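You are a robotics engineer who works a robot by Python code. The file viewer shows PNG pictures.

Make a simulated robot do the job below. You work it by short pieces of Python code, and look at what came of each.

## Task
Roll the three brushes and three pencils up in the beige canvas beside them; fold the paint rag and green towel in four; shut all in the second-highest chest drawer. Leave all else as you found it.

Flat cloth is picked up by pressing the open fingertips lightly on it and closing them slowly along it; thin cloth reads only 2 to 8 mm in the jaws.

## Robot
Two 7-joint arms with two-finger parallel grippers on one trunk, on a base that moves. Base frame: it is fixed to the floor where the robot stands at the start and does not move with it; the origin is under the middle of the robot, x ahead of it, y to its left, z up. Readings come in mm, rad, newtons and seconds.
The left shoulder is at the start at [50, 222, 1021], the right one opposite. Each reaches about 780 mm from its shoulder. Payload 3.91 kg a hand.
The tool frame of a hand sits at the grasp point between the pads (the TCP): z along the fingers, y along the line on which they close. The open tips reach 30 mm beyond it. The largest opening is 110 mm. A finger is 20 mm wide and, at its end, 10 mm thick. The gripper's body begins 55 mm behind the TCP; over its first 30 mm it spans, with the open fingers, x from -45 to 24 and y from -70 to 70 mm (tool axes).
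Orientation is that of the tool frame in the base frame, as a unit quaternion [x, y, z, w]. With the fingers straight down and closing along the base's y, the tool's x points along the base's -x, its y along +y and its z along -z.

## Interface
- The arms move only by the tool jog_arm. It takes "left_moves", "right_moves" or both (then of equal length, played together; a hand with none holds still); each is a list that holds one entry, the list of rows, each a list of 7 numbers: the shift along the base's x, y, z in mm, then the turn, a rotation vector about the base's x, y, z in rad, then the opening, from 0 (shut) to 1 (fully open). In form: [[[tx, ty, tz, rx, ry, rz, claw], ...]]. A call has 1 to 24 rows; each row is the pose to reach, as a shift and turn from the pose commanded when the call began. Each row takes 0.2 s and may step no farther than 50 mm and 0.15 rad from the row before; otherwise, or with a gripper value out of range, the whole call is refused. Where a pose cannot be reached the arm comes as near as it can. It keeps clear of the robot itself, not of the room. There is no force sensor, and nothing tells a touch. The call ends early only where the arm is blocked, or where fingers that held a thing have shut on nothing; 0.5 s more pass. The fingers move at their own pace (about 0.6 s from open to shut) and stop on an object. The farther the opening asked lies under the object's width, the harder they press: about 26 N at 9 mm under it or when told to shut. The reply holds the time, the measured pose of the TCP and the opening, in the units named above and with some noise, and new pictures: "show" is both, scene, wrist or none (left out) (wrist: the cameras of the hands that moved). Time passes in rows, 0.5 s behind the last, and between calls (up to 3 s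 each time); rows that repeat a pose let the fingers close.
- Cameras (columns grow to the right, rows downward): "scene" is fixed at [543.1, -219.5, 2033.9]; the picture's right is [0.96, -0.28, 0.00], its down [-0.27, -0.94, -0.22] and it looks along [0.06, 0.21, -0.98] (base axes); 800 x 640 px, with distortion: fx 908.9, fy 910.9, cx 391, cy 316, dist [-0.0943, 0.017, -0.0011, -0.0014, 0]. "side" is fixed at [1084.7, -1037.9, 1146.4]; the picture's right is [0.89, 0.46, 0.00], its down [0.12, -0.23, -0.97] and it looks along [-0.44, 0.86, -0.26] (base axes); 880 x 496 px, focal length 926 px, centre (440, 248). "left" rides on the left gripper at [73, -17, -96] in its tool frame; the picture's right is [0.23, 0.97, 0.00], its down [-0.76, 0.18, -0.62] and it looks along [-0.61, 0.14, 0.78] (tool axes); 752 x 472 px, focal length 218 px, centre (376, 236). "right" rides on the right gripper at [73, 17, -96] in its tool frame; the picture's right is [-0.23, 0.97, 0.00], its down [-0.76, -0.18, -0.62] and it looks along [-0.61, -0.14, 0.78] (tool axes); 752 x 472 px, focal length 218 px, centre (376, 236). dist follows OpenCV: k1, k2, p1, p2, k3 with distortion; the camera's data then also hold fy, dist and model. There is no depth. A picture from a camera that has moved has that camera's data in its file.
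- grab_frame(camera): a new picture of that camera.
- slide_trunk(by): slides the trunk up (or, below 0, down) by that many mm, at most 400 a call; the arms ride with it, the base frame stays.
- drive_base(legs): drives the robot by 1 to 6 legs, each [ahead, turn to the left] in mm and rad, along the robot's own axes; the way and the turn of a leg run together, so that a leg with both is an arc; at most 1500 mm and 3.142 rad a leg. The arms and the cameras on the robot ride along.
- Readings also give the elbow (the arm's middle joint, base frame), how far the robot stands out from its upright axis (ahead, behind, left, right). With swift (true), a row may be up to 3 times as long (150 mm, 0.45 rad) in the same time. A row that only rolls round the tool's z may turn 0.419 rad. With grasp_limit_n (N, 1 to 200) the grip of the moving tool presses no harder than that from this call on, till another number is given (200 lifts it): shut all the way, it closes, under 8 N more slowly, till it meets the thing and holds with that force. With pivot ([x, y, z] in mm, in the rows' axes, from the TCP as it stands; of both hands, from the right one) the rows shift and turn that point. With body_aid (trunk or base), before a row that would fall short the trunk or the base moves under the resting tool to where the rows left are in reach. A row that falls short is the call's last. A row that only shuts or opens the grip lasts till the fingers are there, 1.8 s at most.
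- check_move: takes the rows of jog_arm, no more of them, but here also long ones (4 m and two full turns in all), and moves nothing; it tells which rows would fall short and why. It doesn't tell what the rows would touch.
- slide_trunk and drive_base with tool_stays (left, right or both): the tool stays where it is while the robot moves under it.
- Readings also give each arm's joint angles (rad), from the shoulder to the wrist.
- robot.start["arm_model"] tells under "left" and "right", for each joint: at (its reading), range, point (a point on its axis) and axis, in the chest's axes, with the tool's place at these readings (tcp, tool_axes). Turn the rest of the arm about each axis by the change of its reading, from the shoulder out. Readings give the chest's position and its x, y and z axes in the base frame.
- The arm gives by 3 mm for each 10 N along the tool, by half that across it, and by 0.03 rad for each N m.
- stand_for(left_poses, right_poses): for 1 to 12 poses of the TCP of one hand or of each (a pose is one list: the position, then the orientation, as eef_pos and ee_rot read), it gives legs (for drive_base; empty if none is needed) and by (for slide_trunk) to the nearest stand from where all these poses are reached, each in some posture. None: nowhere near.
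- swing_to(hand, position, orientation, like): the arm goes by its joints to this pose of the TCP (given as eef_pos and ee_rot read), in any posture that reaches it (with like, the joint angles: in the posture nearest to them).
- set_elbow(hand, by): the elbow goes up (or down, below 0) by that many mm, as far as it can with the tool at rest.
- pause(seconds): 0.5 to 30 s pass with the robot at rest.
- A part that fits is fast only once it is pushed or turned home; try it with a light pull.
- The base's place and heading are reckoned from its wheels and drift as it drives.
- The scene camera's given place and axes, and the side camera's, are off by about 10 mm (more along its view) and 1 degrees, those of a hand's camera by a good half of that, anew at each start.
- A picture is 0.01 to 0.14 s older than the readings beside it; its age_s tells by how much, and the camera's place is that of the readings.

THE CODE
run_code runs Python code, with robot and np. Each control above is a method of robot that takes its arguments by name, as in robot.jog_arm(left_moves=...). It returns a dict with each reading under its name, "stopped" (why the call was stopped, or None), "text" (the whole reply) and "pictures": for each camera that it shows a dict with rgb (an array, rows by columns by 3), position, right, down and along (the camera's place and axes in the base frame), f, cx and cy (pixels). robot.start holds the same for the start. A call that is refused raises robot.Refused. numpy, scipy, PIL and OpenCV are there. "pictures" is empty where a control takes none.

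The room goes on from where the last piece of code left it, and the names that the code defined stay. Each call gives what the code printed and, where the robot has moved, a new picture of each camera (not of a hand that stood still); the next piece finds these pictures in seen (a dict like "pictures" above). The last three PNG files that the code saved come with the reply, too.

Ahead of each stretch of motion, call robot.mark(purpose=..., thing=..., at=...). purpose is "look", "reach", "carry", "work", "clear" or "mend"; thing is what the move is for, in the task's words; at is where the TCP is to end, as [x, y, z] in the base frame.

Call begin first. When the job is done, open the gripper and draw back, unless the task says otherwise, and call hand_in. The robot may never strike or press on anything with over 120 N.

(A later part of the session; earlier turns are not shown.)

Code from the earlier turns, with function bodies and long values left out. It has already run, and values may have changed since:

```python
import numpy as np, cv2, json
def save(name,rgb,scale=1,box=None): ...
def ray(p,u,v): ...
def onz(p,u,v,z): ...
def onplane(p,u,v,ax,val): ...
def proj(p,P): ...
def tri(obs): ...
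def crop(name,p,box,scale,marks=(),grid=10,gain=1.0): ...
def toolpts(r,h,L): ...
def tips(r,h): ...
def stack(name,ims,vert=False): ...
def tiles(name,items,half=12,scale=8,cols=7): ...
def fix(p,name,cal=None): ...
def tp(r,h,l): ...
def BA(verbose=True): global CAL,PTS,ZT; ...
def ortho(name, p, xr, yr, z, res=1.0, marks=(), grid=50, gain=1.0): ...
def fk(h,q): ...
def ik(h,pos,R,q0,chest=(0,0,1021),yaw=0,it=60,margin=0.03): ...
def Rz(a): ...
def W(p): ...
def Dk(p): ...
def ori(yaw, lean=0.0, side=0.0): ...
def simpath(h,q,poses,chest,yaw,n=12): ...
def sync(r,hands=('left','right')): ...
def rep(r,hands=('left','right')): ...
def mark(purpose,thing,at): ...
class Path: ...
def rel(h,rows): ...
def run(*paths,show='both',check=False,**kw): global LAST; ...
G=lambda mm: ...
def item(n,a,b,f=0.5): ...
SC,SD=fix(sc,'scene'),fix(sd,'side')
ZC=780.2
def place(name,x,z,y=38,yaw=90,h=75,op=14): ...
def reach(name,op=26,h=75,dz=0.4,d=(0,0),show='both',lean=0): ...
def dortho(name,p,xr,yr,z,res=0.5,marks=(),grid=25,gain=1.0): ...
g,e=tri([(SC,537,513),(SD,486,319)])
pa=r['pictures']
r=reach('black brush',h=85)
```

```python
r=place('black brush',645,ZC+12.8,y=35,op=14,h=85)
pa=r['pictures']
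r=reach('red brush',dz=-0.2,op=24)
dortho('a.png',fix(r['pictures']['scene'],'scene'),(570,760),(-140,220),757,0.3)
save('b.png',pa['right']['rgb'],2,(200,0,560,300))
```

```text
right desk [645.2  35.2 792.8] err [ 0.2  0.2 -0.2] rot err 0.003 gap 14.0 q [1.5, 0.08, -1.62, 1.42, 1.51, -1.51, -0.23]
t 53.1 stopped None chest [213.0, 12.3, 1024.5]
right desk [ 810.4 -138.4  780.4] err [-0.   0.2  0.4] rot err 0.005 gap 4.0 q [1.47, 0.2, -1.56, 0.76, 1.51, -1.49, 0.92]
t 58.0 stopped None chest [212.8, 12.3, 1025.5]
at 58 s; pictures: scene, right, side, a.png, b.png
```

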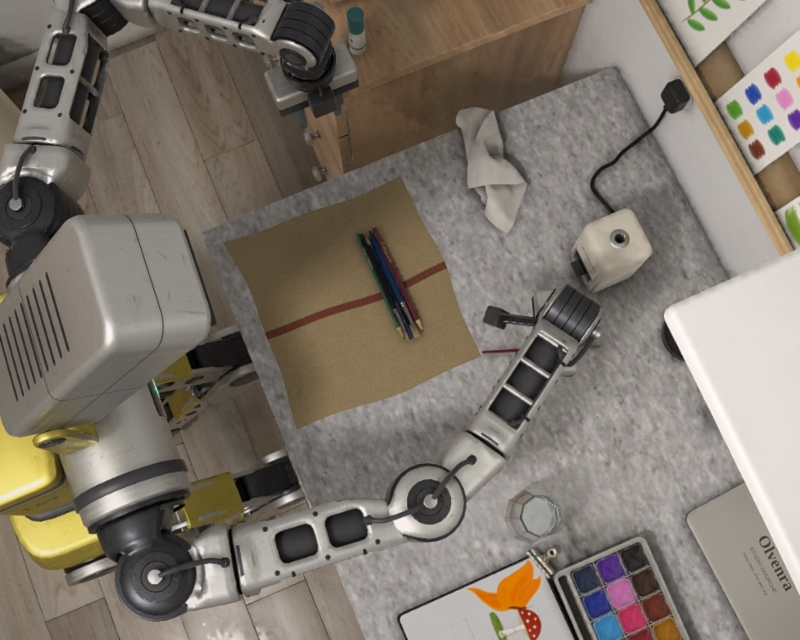

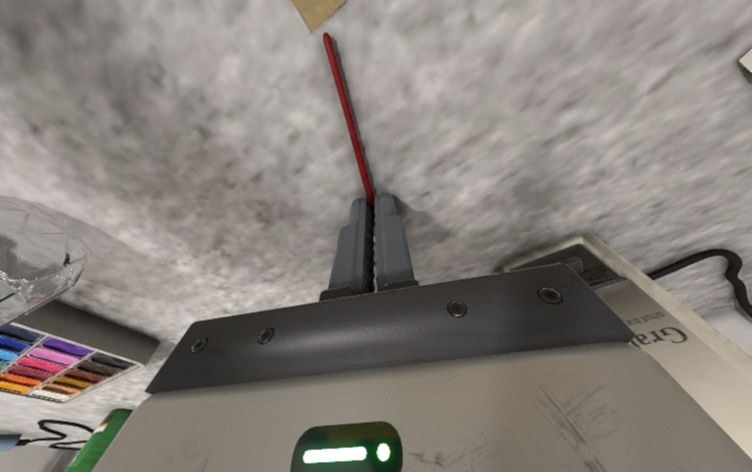

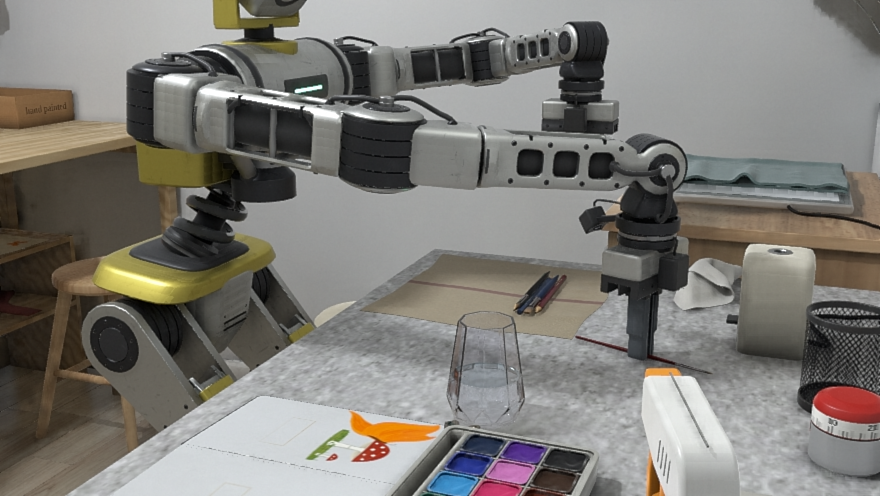

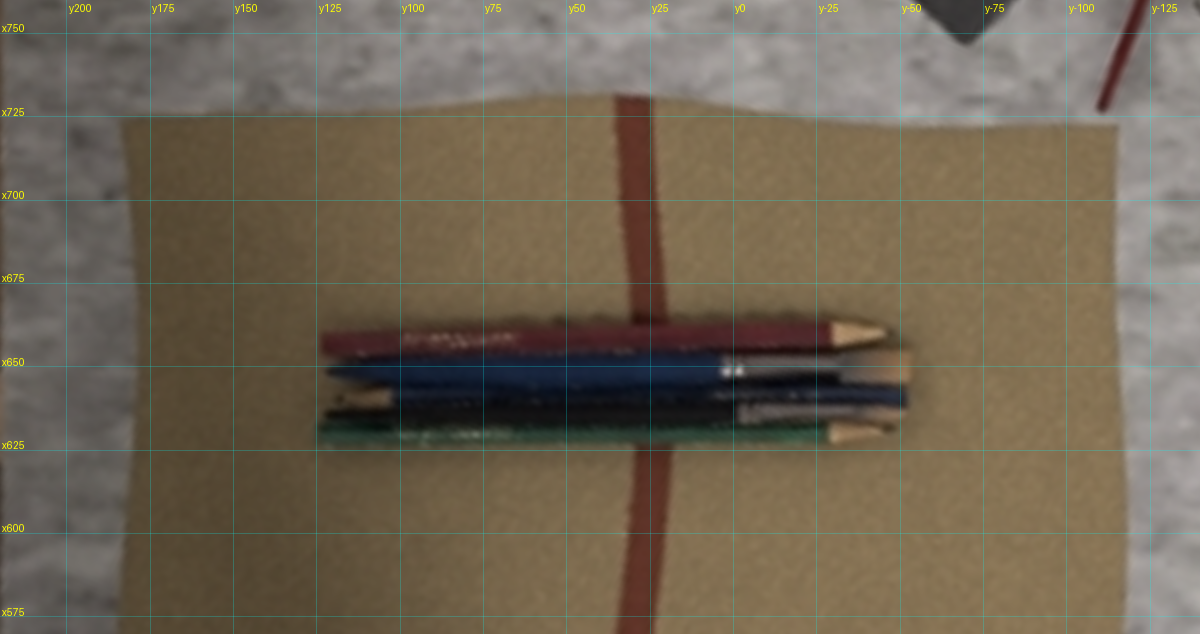

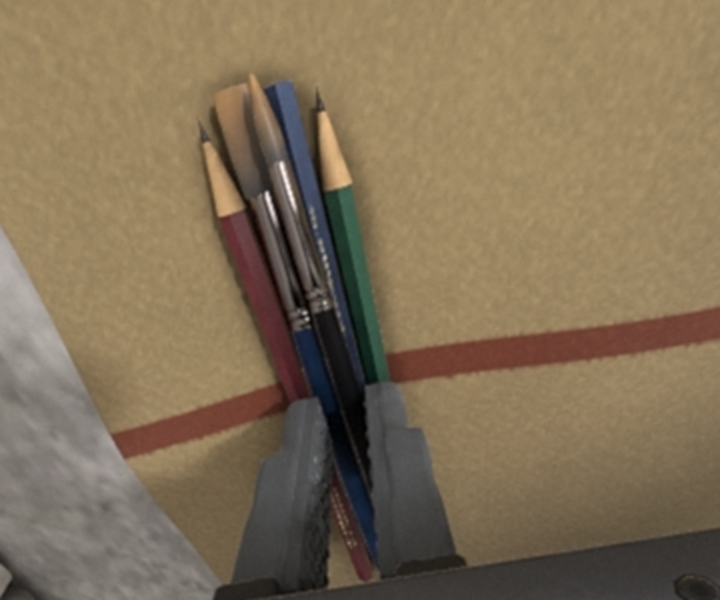

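```python
r=place('red brush',643.5,ZC+15.8,y=35,op=14,h=75)
pa=r['pictures']
gap=34
tr=np.array([715.5-gap/2,-40,ZC+0.1]);tl=np.array([718.5-gap/2,110,ZC+0.1])
mark('reach','canvas',W(tr))
Pr=Path('right');Pr.to(tr+[0,0,12],ori(90),G(gap),via=[Pr.p+[0,0,35],tr+[0,0,50]],cl=(0.3,0.8),n=8)
Pl=Path('left');Pl.to(tl+[0,0,12],ori(-90),G(gap),via=[[690,150,880]],n=8)
for P,t in((Pr,tr),(Pl,tl)): P.to(t,n=3).hold(1)
r=run(Pr,Pl)
stack('a.png',[crop(None,r['pictures'][h],(150,20,600,300),2,grid=0) for h in('left','right')],True)
```

```text
right desk [643.4  35.7 795.5] err [-0.2  0.7 -0.5] rot err 0.008 gap 14.0 q [1.52, 0.08, -1.64, 1.42, 1.53, -1.49, -0.22]
t 62.7 stopped None chest [213.0, 12.3, 1025.7]
right desk [699.  -40.1 781.7] err [ 0.5 -0.   1.4] rot err 0.007 gap 32.0 q [1.48, 0.25, -1.62, 1.36, 1.5, -1.48, -0.46]
left desk [701.7 109.6 780.9] err [ 0.2 -0.4  0.6] rot err 0.003 gap 34.2 q [1.44, 0.52, -1.57, 1.52, 1.46, -1.51, -0.57]
t 65.8 stopped None chest [212.6, 12.2, 1025.5]
at 66 s; pictures: scene, right, left, side, a.png
```

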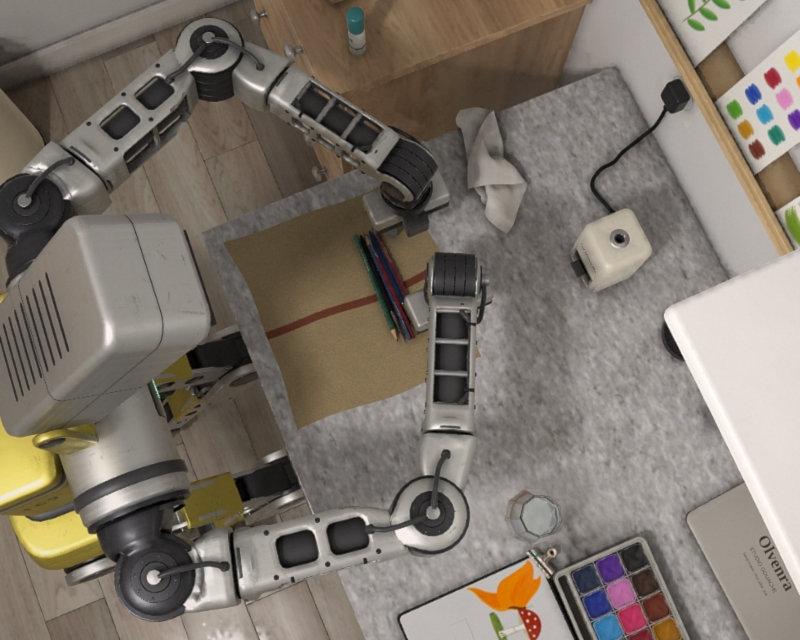

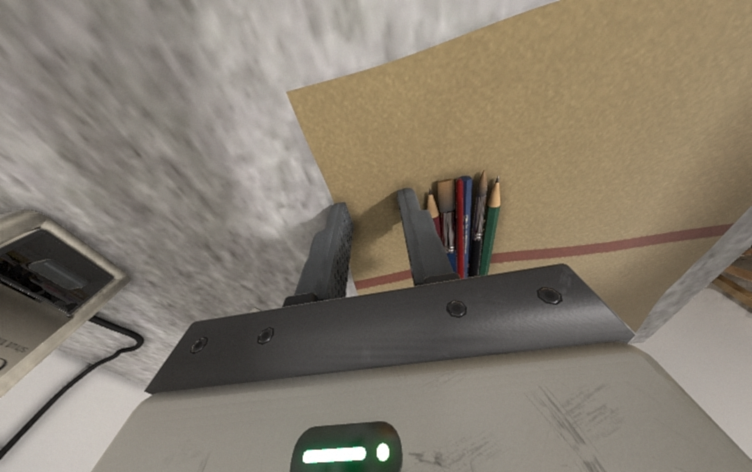

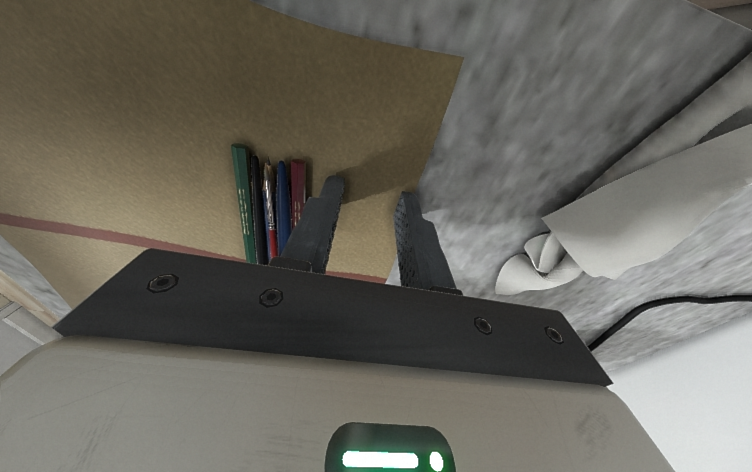

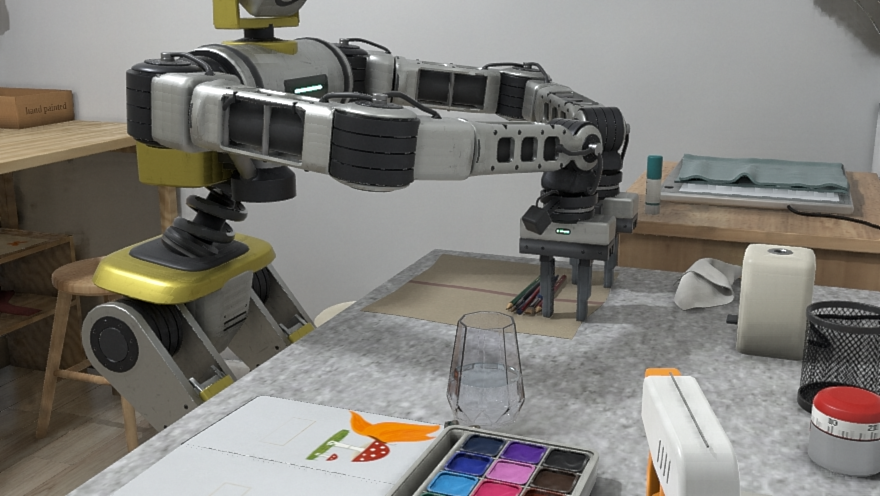

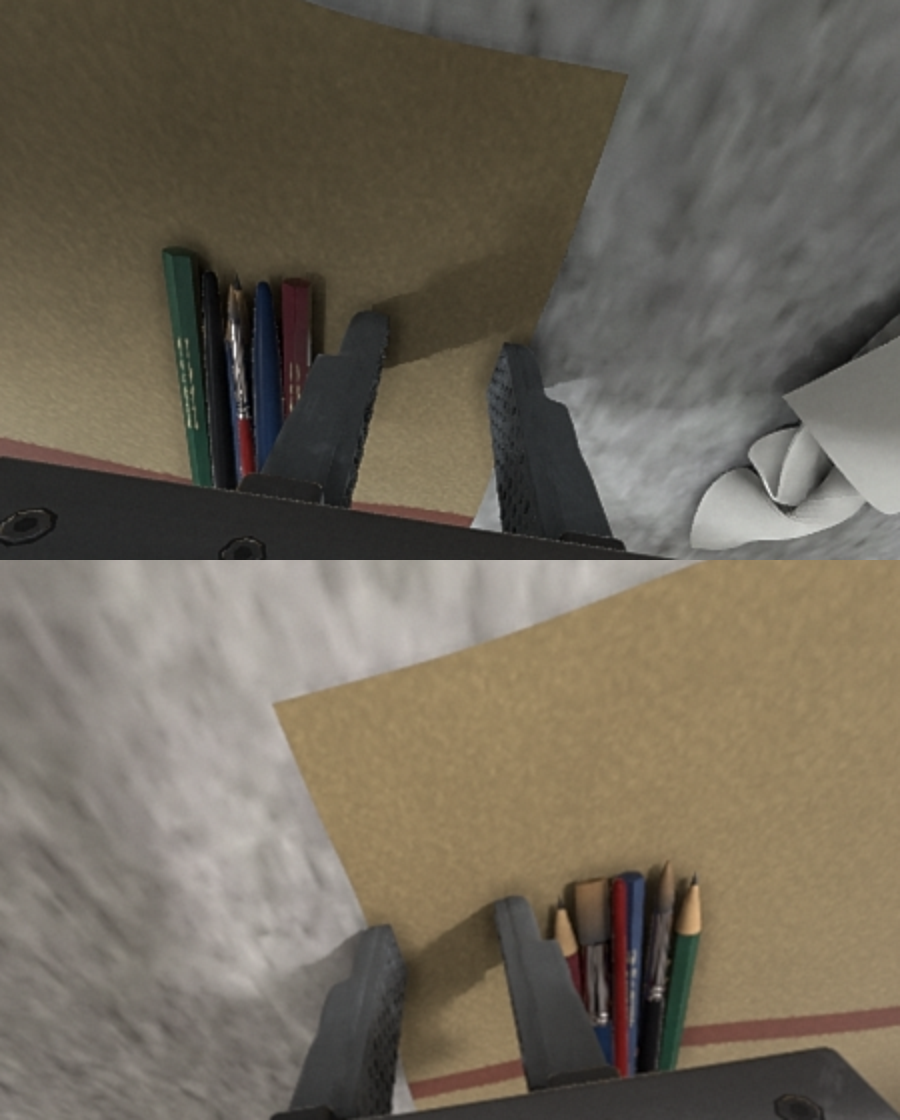

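```python
mark('reach','canvas',W([688,-40,780.5]))
Pr=Path('right').by([-11,0,0],c=G(6),n=6).hold(1,0)
Pl=Path('left').by([-11,0,-0.7],c=G(6),n=6).hold(1,0)
r=run(Pr,Pl)
def hands(name,r,box=(150,20,600,300),s=2):
    stack(name,[crop(None,r['pictures'][h],box,s,grid=0,gain=1.25 if h=='left' else 1) for h in('left','right') if h in r['pictures']],True)
hands('a.png',r)
crop('b.png',r['pictures']['side'],(440,230,680,360),6,grid=0)
```

```text
right desk [687.5 -39.5 781.7] err [-0.   0.5  1.4] rot err 0.002 gap 2.2 q [1.48, 0.26, -1.62, 1.41, 1.5, -1.48, -0.42]
left desk [690.5 109.9 780.9] err [ 0.1 -0.1  1.3] rot err 0.007 gap 1.8 q [1.44, 0.55, -1.57, 1.57, 1.46, -1.51, -0.54]
t 67.8 stopped None chest [212.6, 12.2, 1025.5]
Traceback (most recent call last):
  File "code20", line 9, in <module>
    crop('b.png',r['pictures']['side'],(440,230,680,360),6,grid=0)
                 ~~~~~~~~~~~~~^^^^^^^^
KeyError: 'side'
at 68 s; pictures: scene, right, left, side, a.png
```

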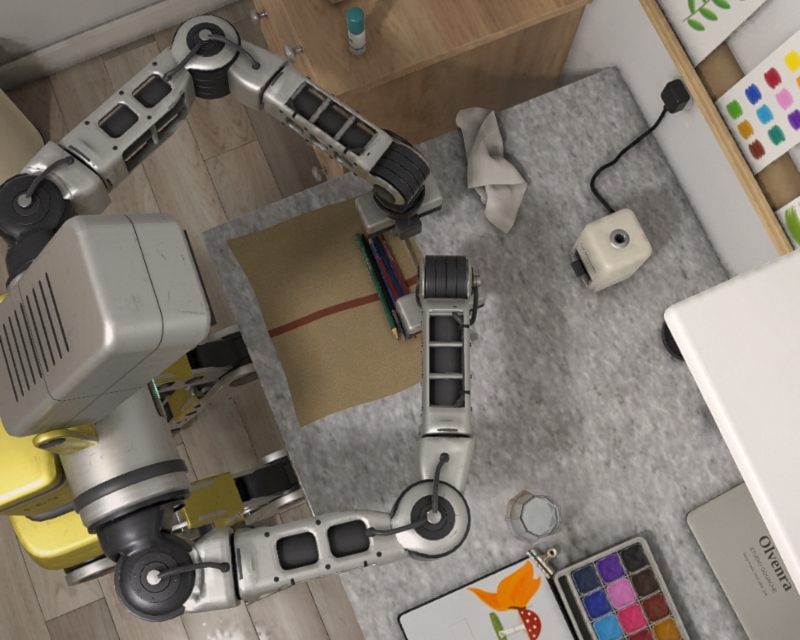

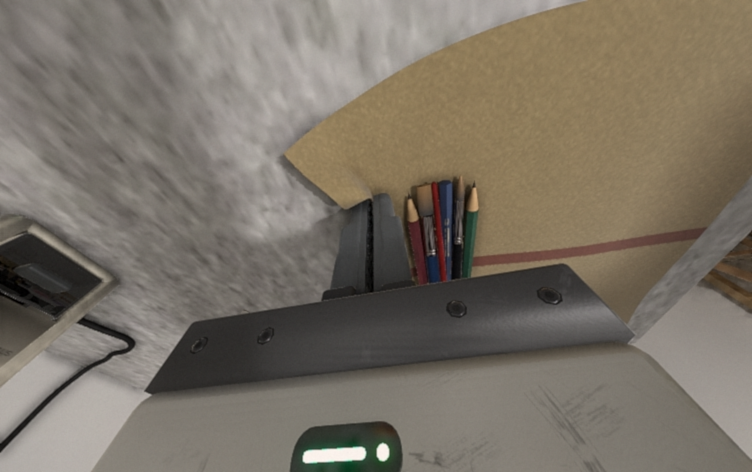

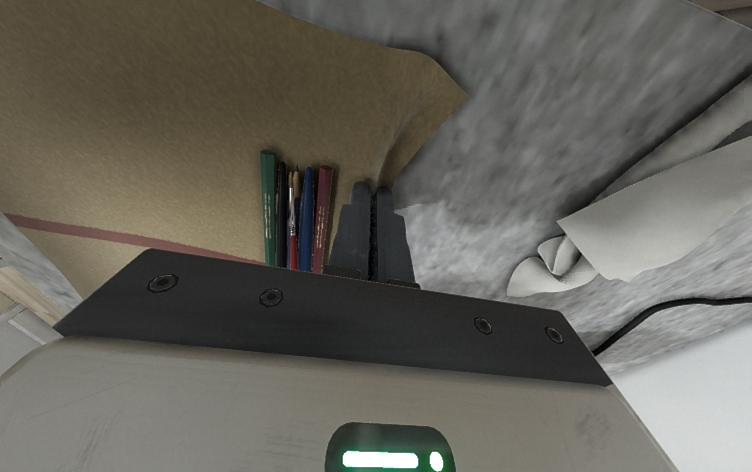

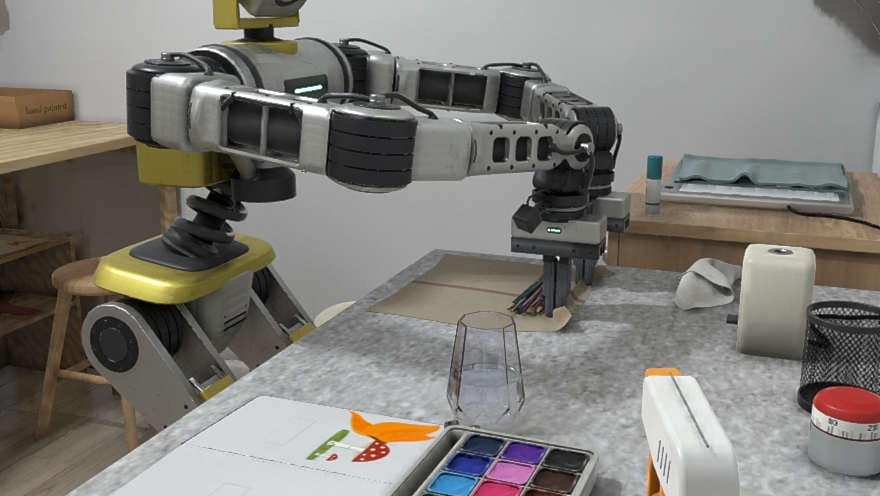

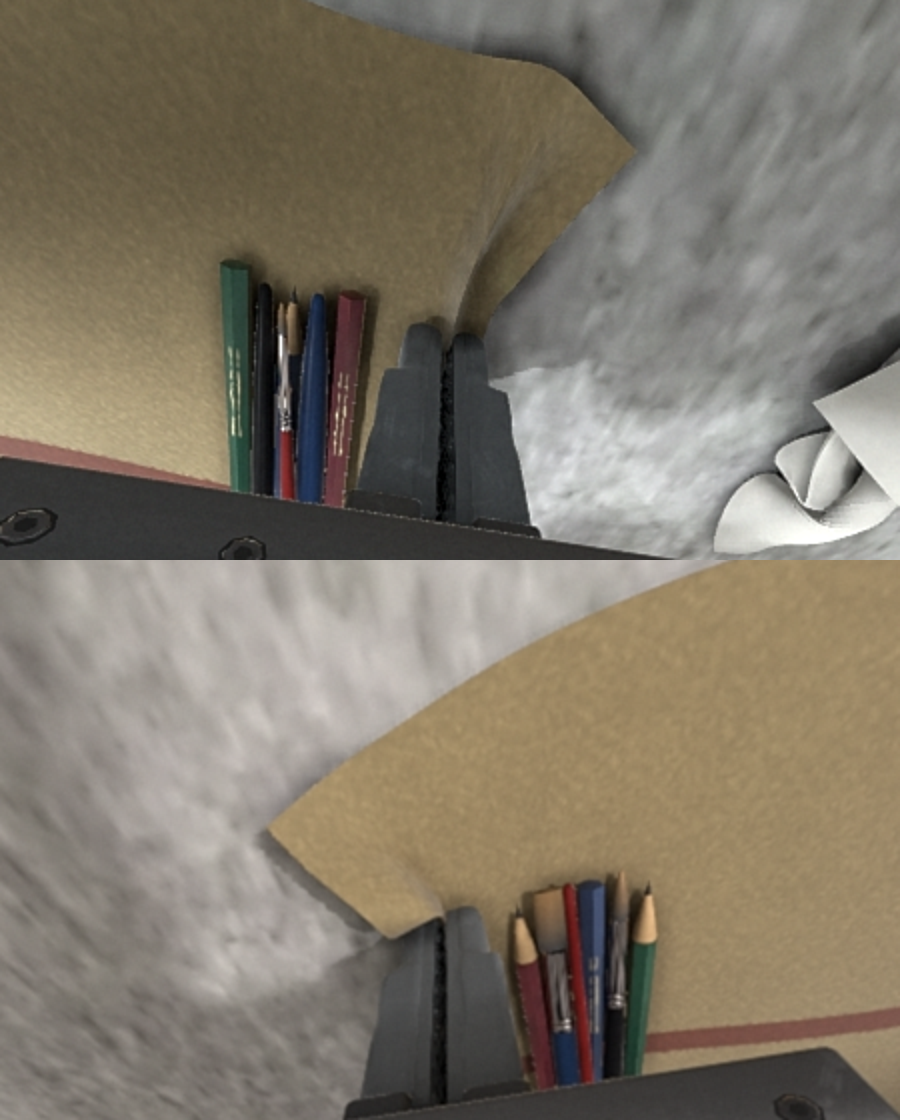

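```python
YAW={'left':-90,'right':90}
def tcp_of(tip,R,d=30): return np.array(tip,float)-d*Dk(R.apply([0,0,1]))
def tipof(P,d=30): return P.p+d*Dk(P.R.apply([0,0,1]))
def side_crop(name='b.png',box=(420,230,680,370),s=6):
    g=robot.grab_frame(camera='side')['pictures']['side'];crop(name,g,box,s,grid=0);return g
mark('work','canvas',W([640,-40,820]))
Ps=[]
for h,y,dx in(('right',-40,0),('left',110,2)):
    R=ori(YAW[h],15);P=Path(h)
    P.to(tcp_of([648+dx,y,750+44],R),R,via=[P.p+[-8,0,22]],n=7);Ps.append(P)
r=run(*Ps);hands('a.png',r);side_crop()
```

```text
right desk [640.2 -39.8 823.3] err [-0.1  0.1  0.3] rot err 0.002 gap 2.2 q [1.6, 0.37, -1.66, 1.86, 1.31, -1.47, -0.06]
left desk [642.  110.1 823.5] err [-0.2  0.1  0.5] rot err 0.005 gap 1.8 q [1.53, 0.7, -1.58, 2.02, 1.28, -1.49, -0.24]
t 69.8 stopped None chest [213.0, 12.3, 1023.4]
at 70 s; pictures: scene, right, left, side, a.png, b.png
```

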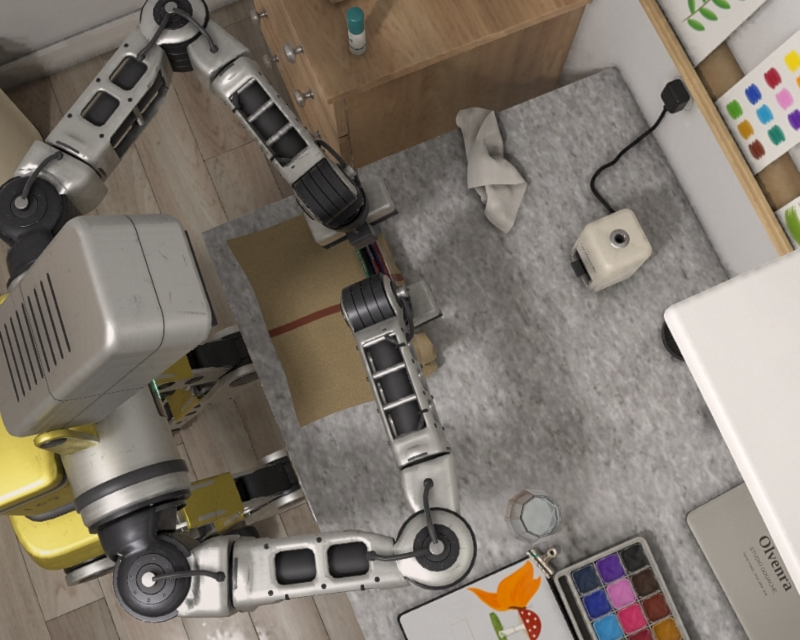

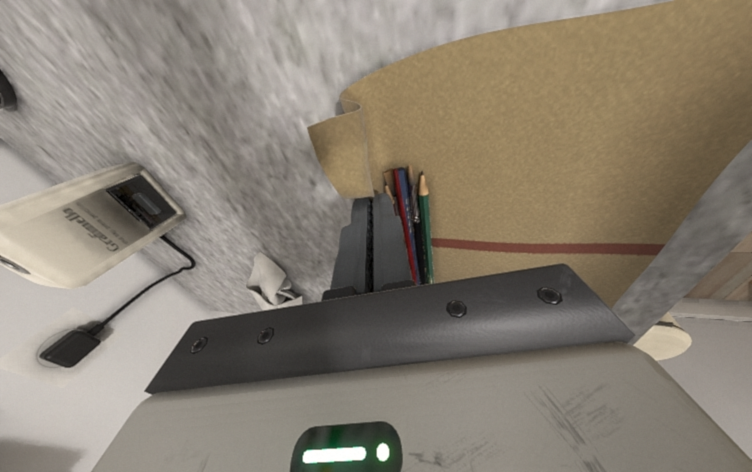

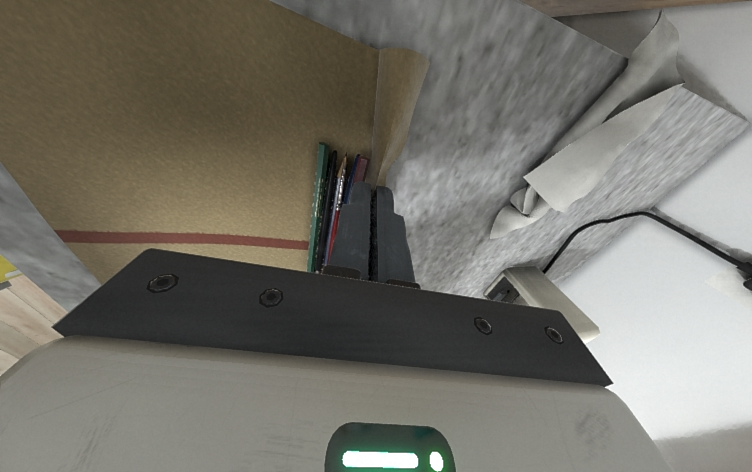

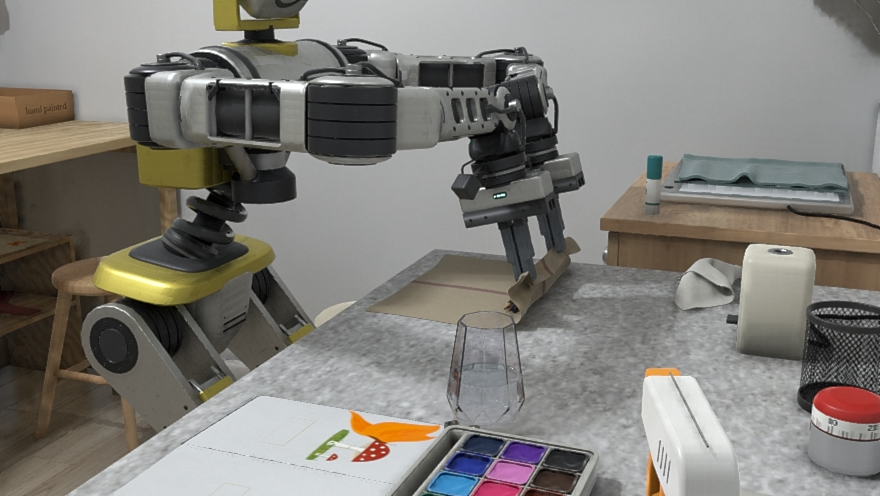

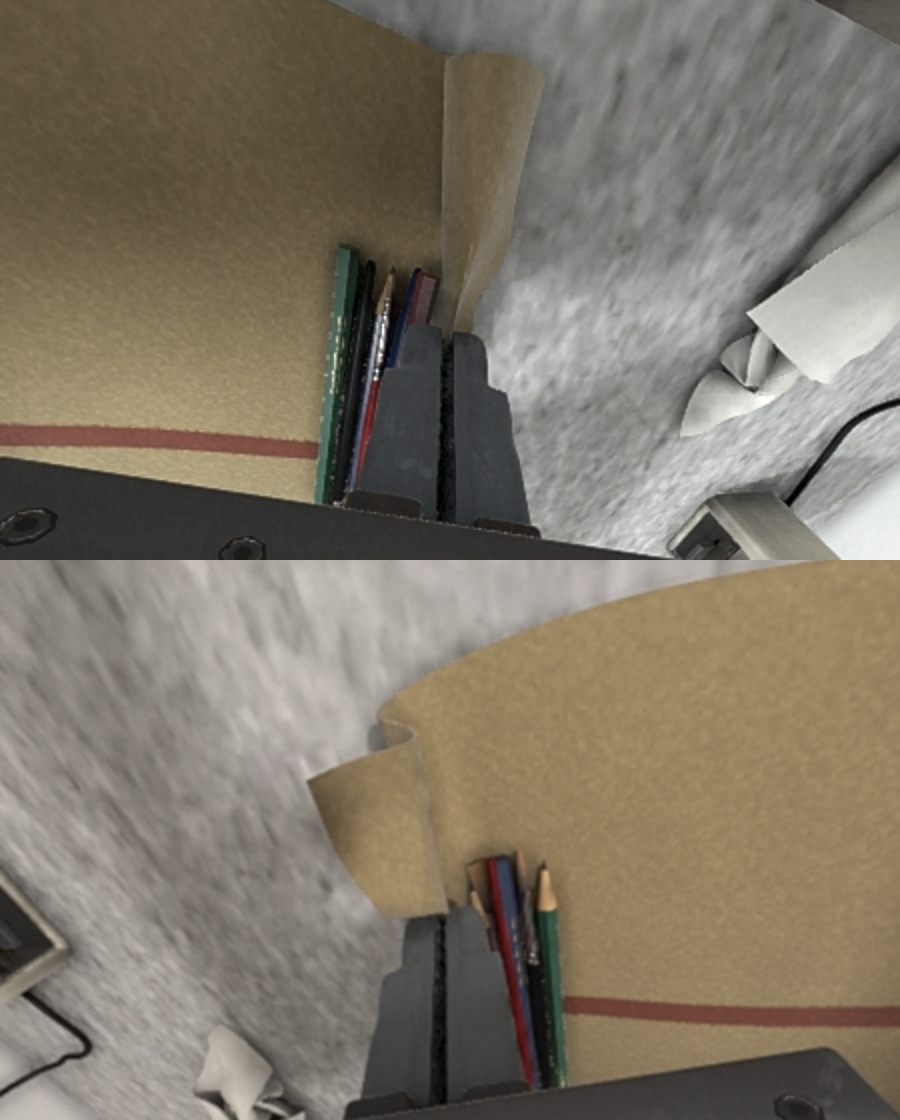

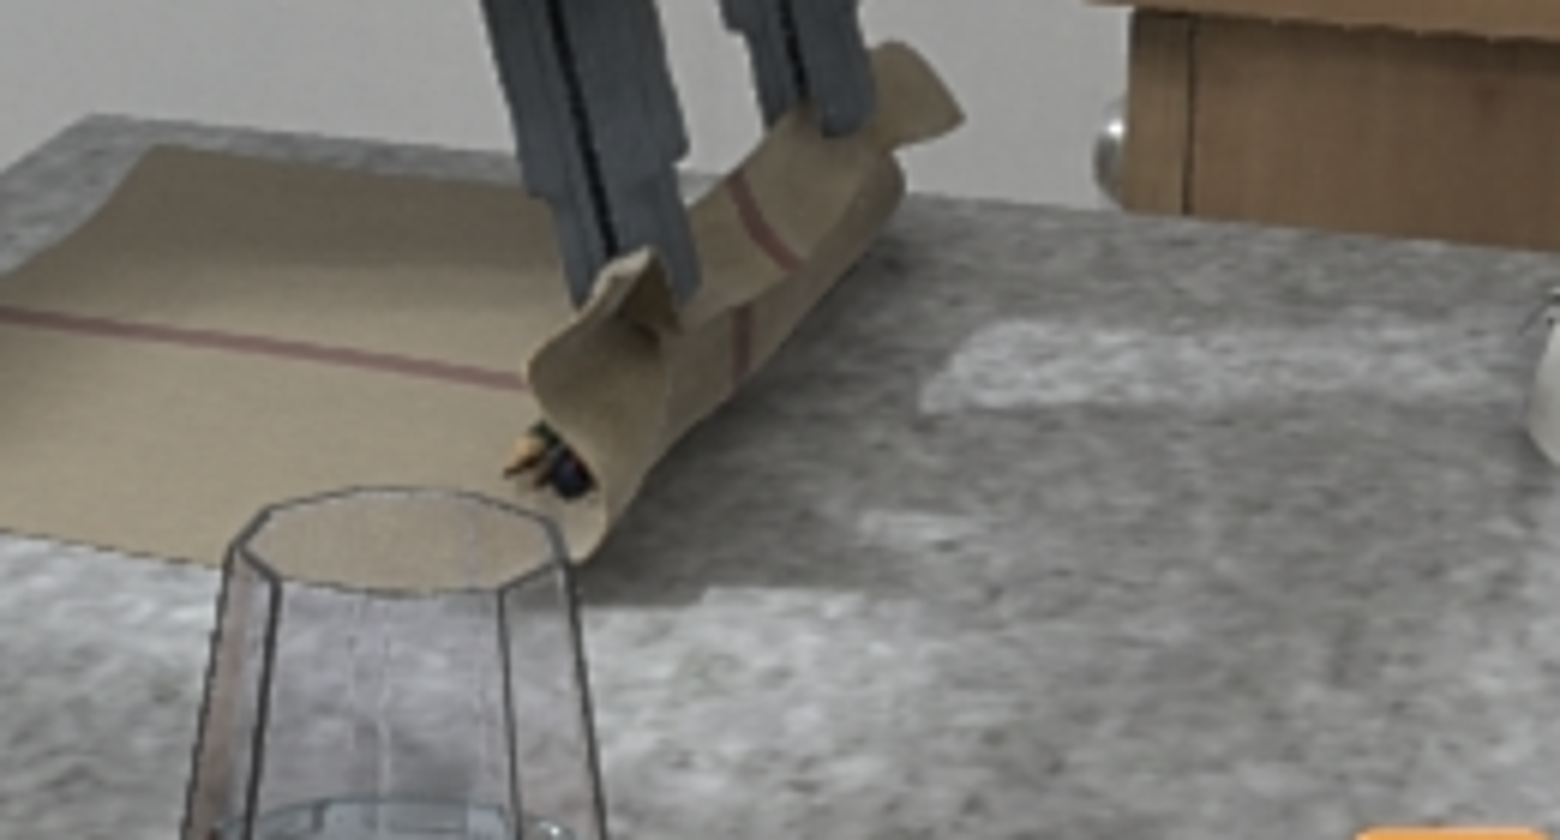

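```python
def dz(r,cam,u,v,z): return Dk(onz(fix(r['pictures'][cam] if 'pictures' in r else r[cam],cam),u,v,z))
print(dz(r,'right',422.5,171,755),dz(r,'right',385,182,762),dz(r,'left',323,144,755),dz(r,'left',364,158,762))
mark('work','canvas',W([590,-40,786]))
Ps=[]
for h,y,dx in(('right',-40,0),('left',110,2)):
    R=ori(YAW[h],50);P=Path(h)
    P.to(tcp_of([612+dx,y,750+19],R),R,via=[P.p+[-35,0,-5]],n=7);Ps.append(P)
r=run(*Ps);hands('a.png',r);side_crop()
```

```text
[618.5 -45.  755. ] [646.1 -43.  762. ] [622.7 124.3 755. ] [650.6 121.4 762. ]
right desk [588.8 -39.9 788.5] err [-0.2  0.1  0.2] rot err 0.005 gap 2.2 q [1.52, 0.25, -1.99, 2.25, 0.49, -1.72, 0.55]
left desk [590.7 110.1 788.5] err [-0.4  0.1  0.2] rot err 0.004 gap 2.2 q [1.35, 0.72, -1.9, 2.45, 0.25, -1.64, 0.27]
t 72.3 stopped None chest [213.0, 12.2, 1024.4]
at 72 s; pictures: scene, right, left, side, a.png, b.png
```

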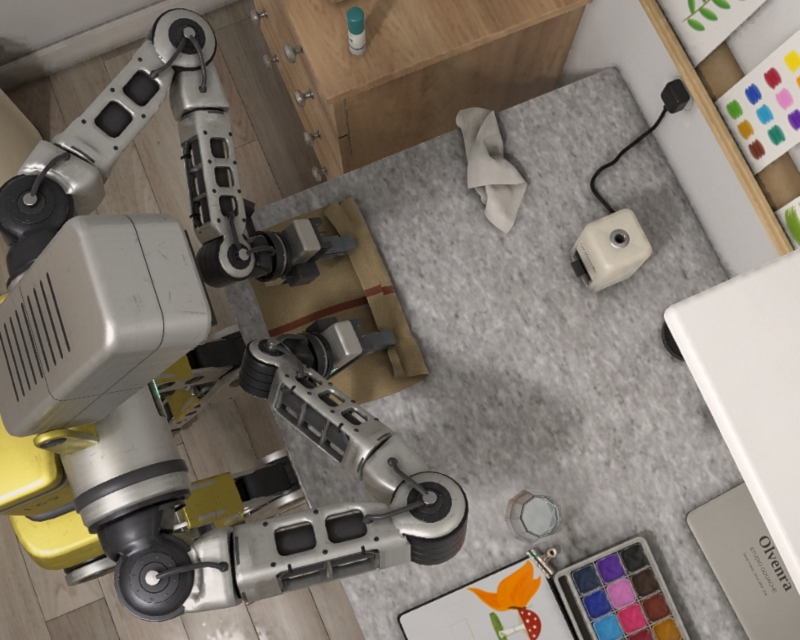

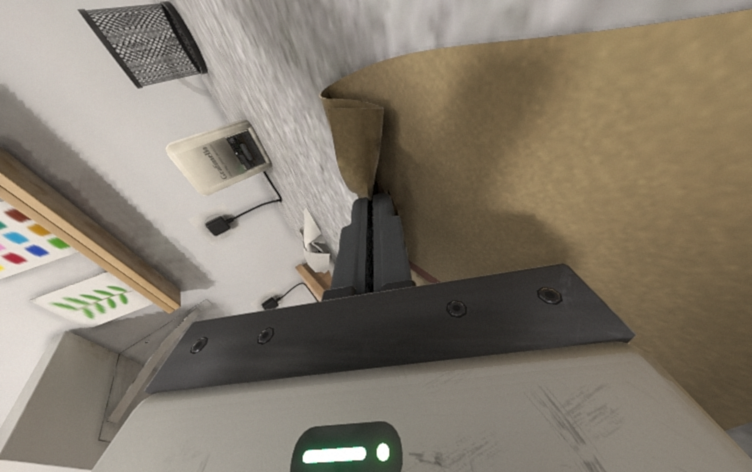

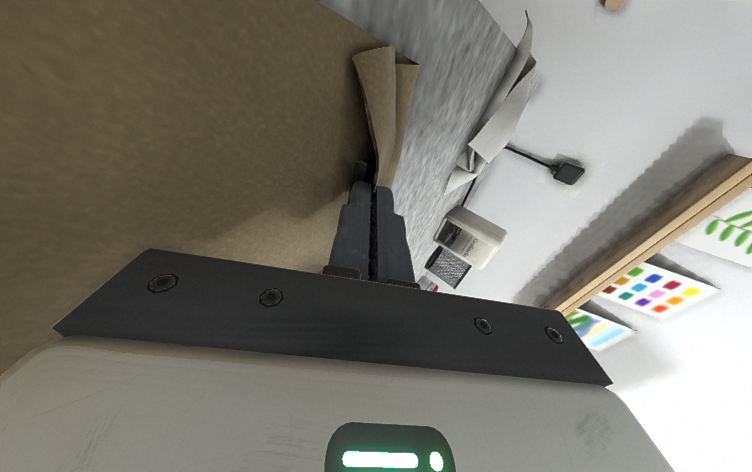

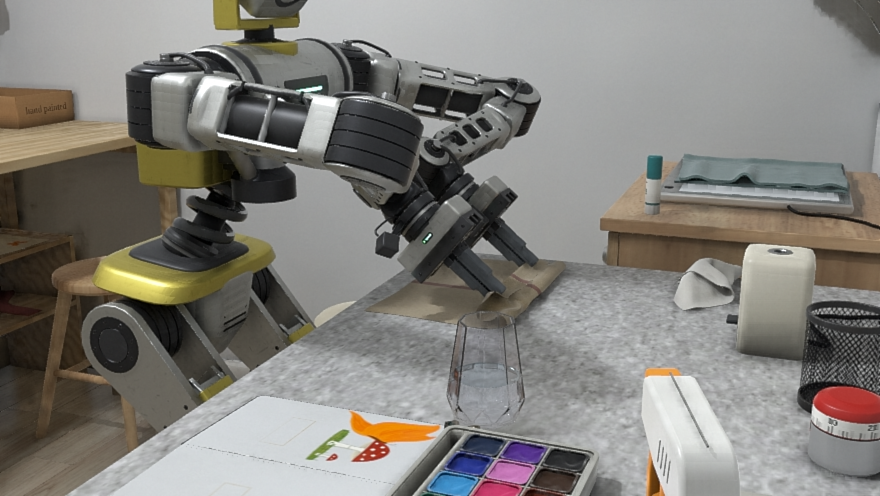

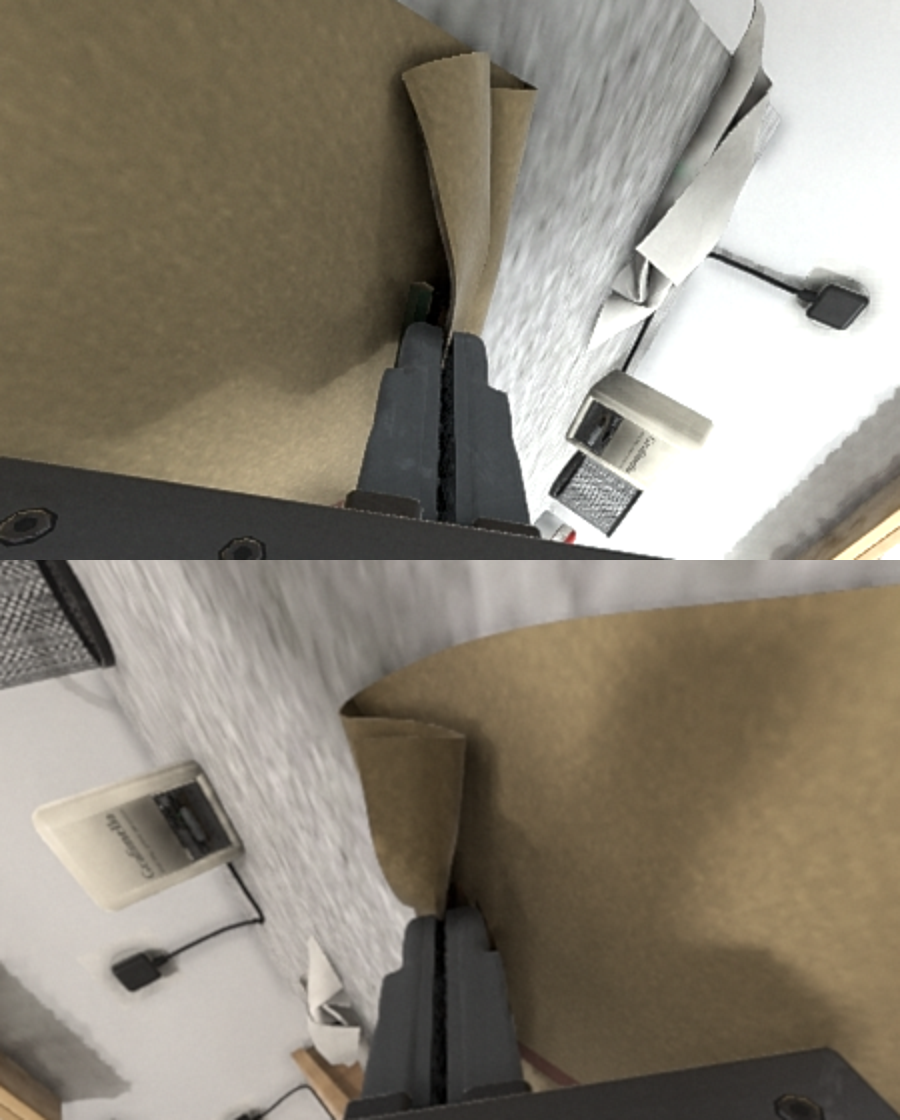

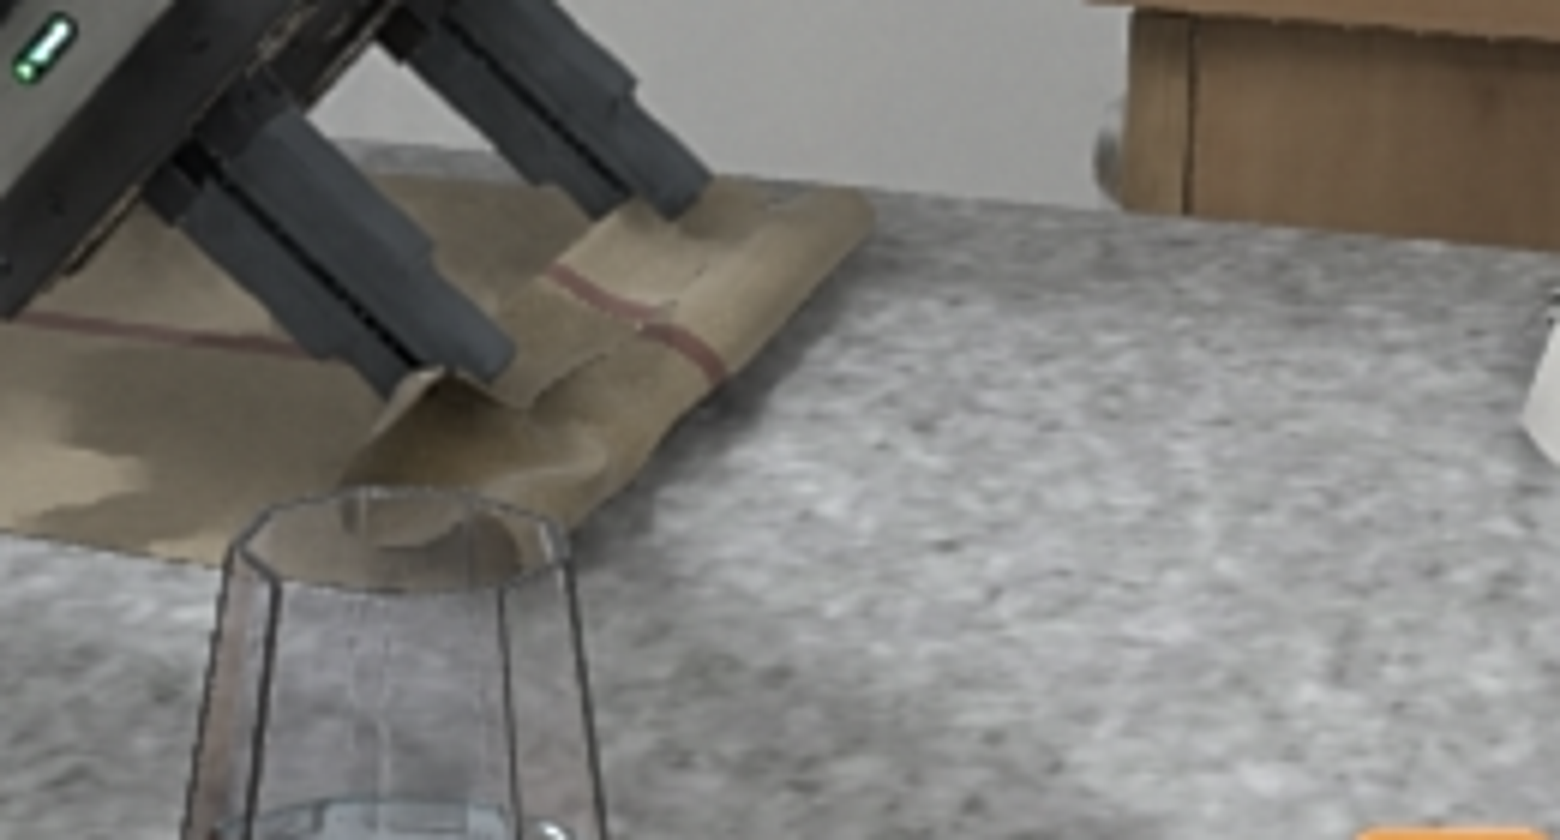

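```python
mark('work','canvas',W([598,-40,787]))
Ps=[]
for h,y,dx in(('right',-40,0),('left',110,2)):
    R=ori(YAW[h],22);P=Path(h)
    P.to(tcp_of([606+dx,y,750+10],R),R,n=4).hold(1,G(14));Ps.append(P)
r=run(*Ps,show=None)
mark('reach','canvas',W([625,-25,835]))
Ps=[]
for h,y in(('right',-27),('left',100)):
    R=ori(YAW[h],0);P=Path(h)
    P.to([622,y,832],R,G(75),via=[P.p+[-14,0,40]],cl=(0.45,1),rot=(0.3,1),n=6);Ps.append(P)
r=run(*Ps);hands('a.png',r,(130,0,620,300));g=side_crop()
```

```text
right desk [595.3 -39.5 787.5] err [ 0.5  0.6 -0.3] rot err 0.006 gap 14.0 q [1.54, 0.36, -1.76, 2.07, 1.07, -1.47, 0.19]
left desk [597.2 109.4 788.1] err [ 0.5 -0.6  0.3] rot err 0.006 gap 14.0 q [1.45, 0.74, -1.68, 2.25, 1.0, -1.47, -0.01]
t 73.8 stopped None chest [212.9, 12.2, 1024.6]
right desk [621.5 -26.8 832. ] err [-0.6  0.1  0. ] rot err 0.007 gap 74.9 q [1.56, 0.31, -1.58, 1.7, 1.56, -1.56, -0.18]
left desk [621.6  99.6 832.5] err [-0.3 -0.4  0.5] rot err 0.004 gap 75.2 q [1.52, 0.63, -1.54, 1.89, 1.54, -1.59, -0.31]
t 75.6 stopped None chest [212.9, 12.3, 1029.2]
at 76 s; pictures: scene, right, left, side, a.png, b.png
```

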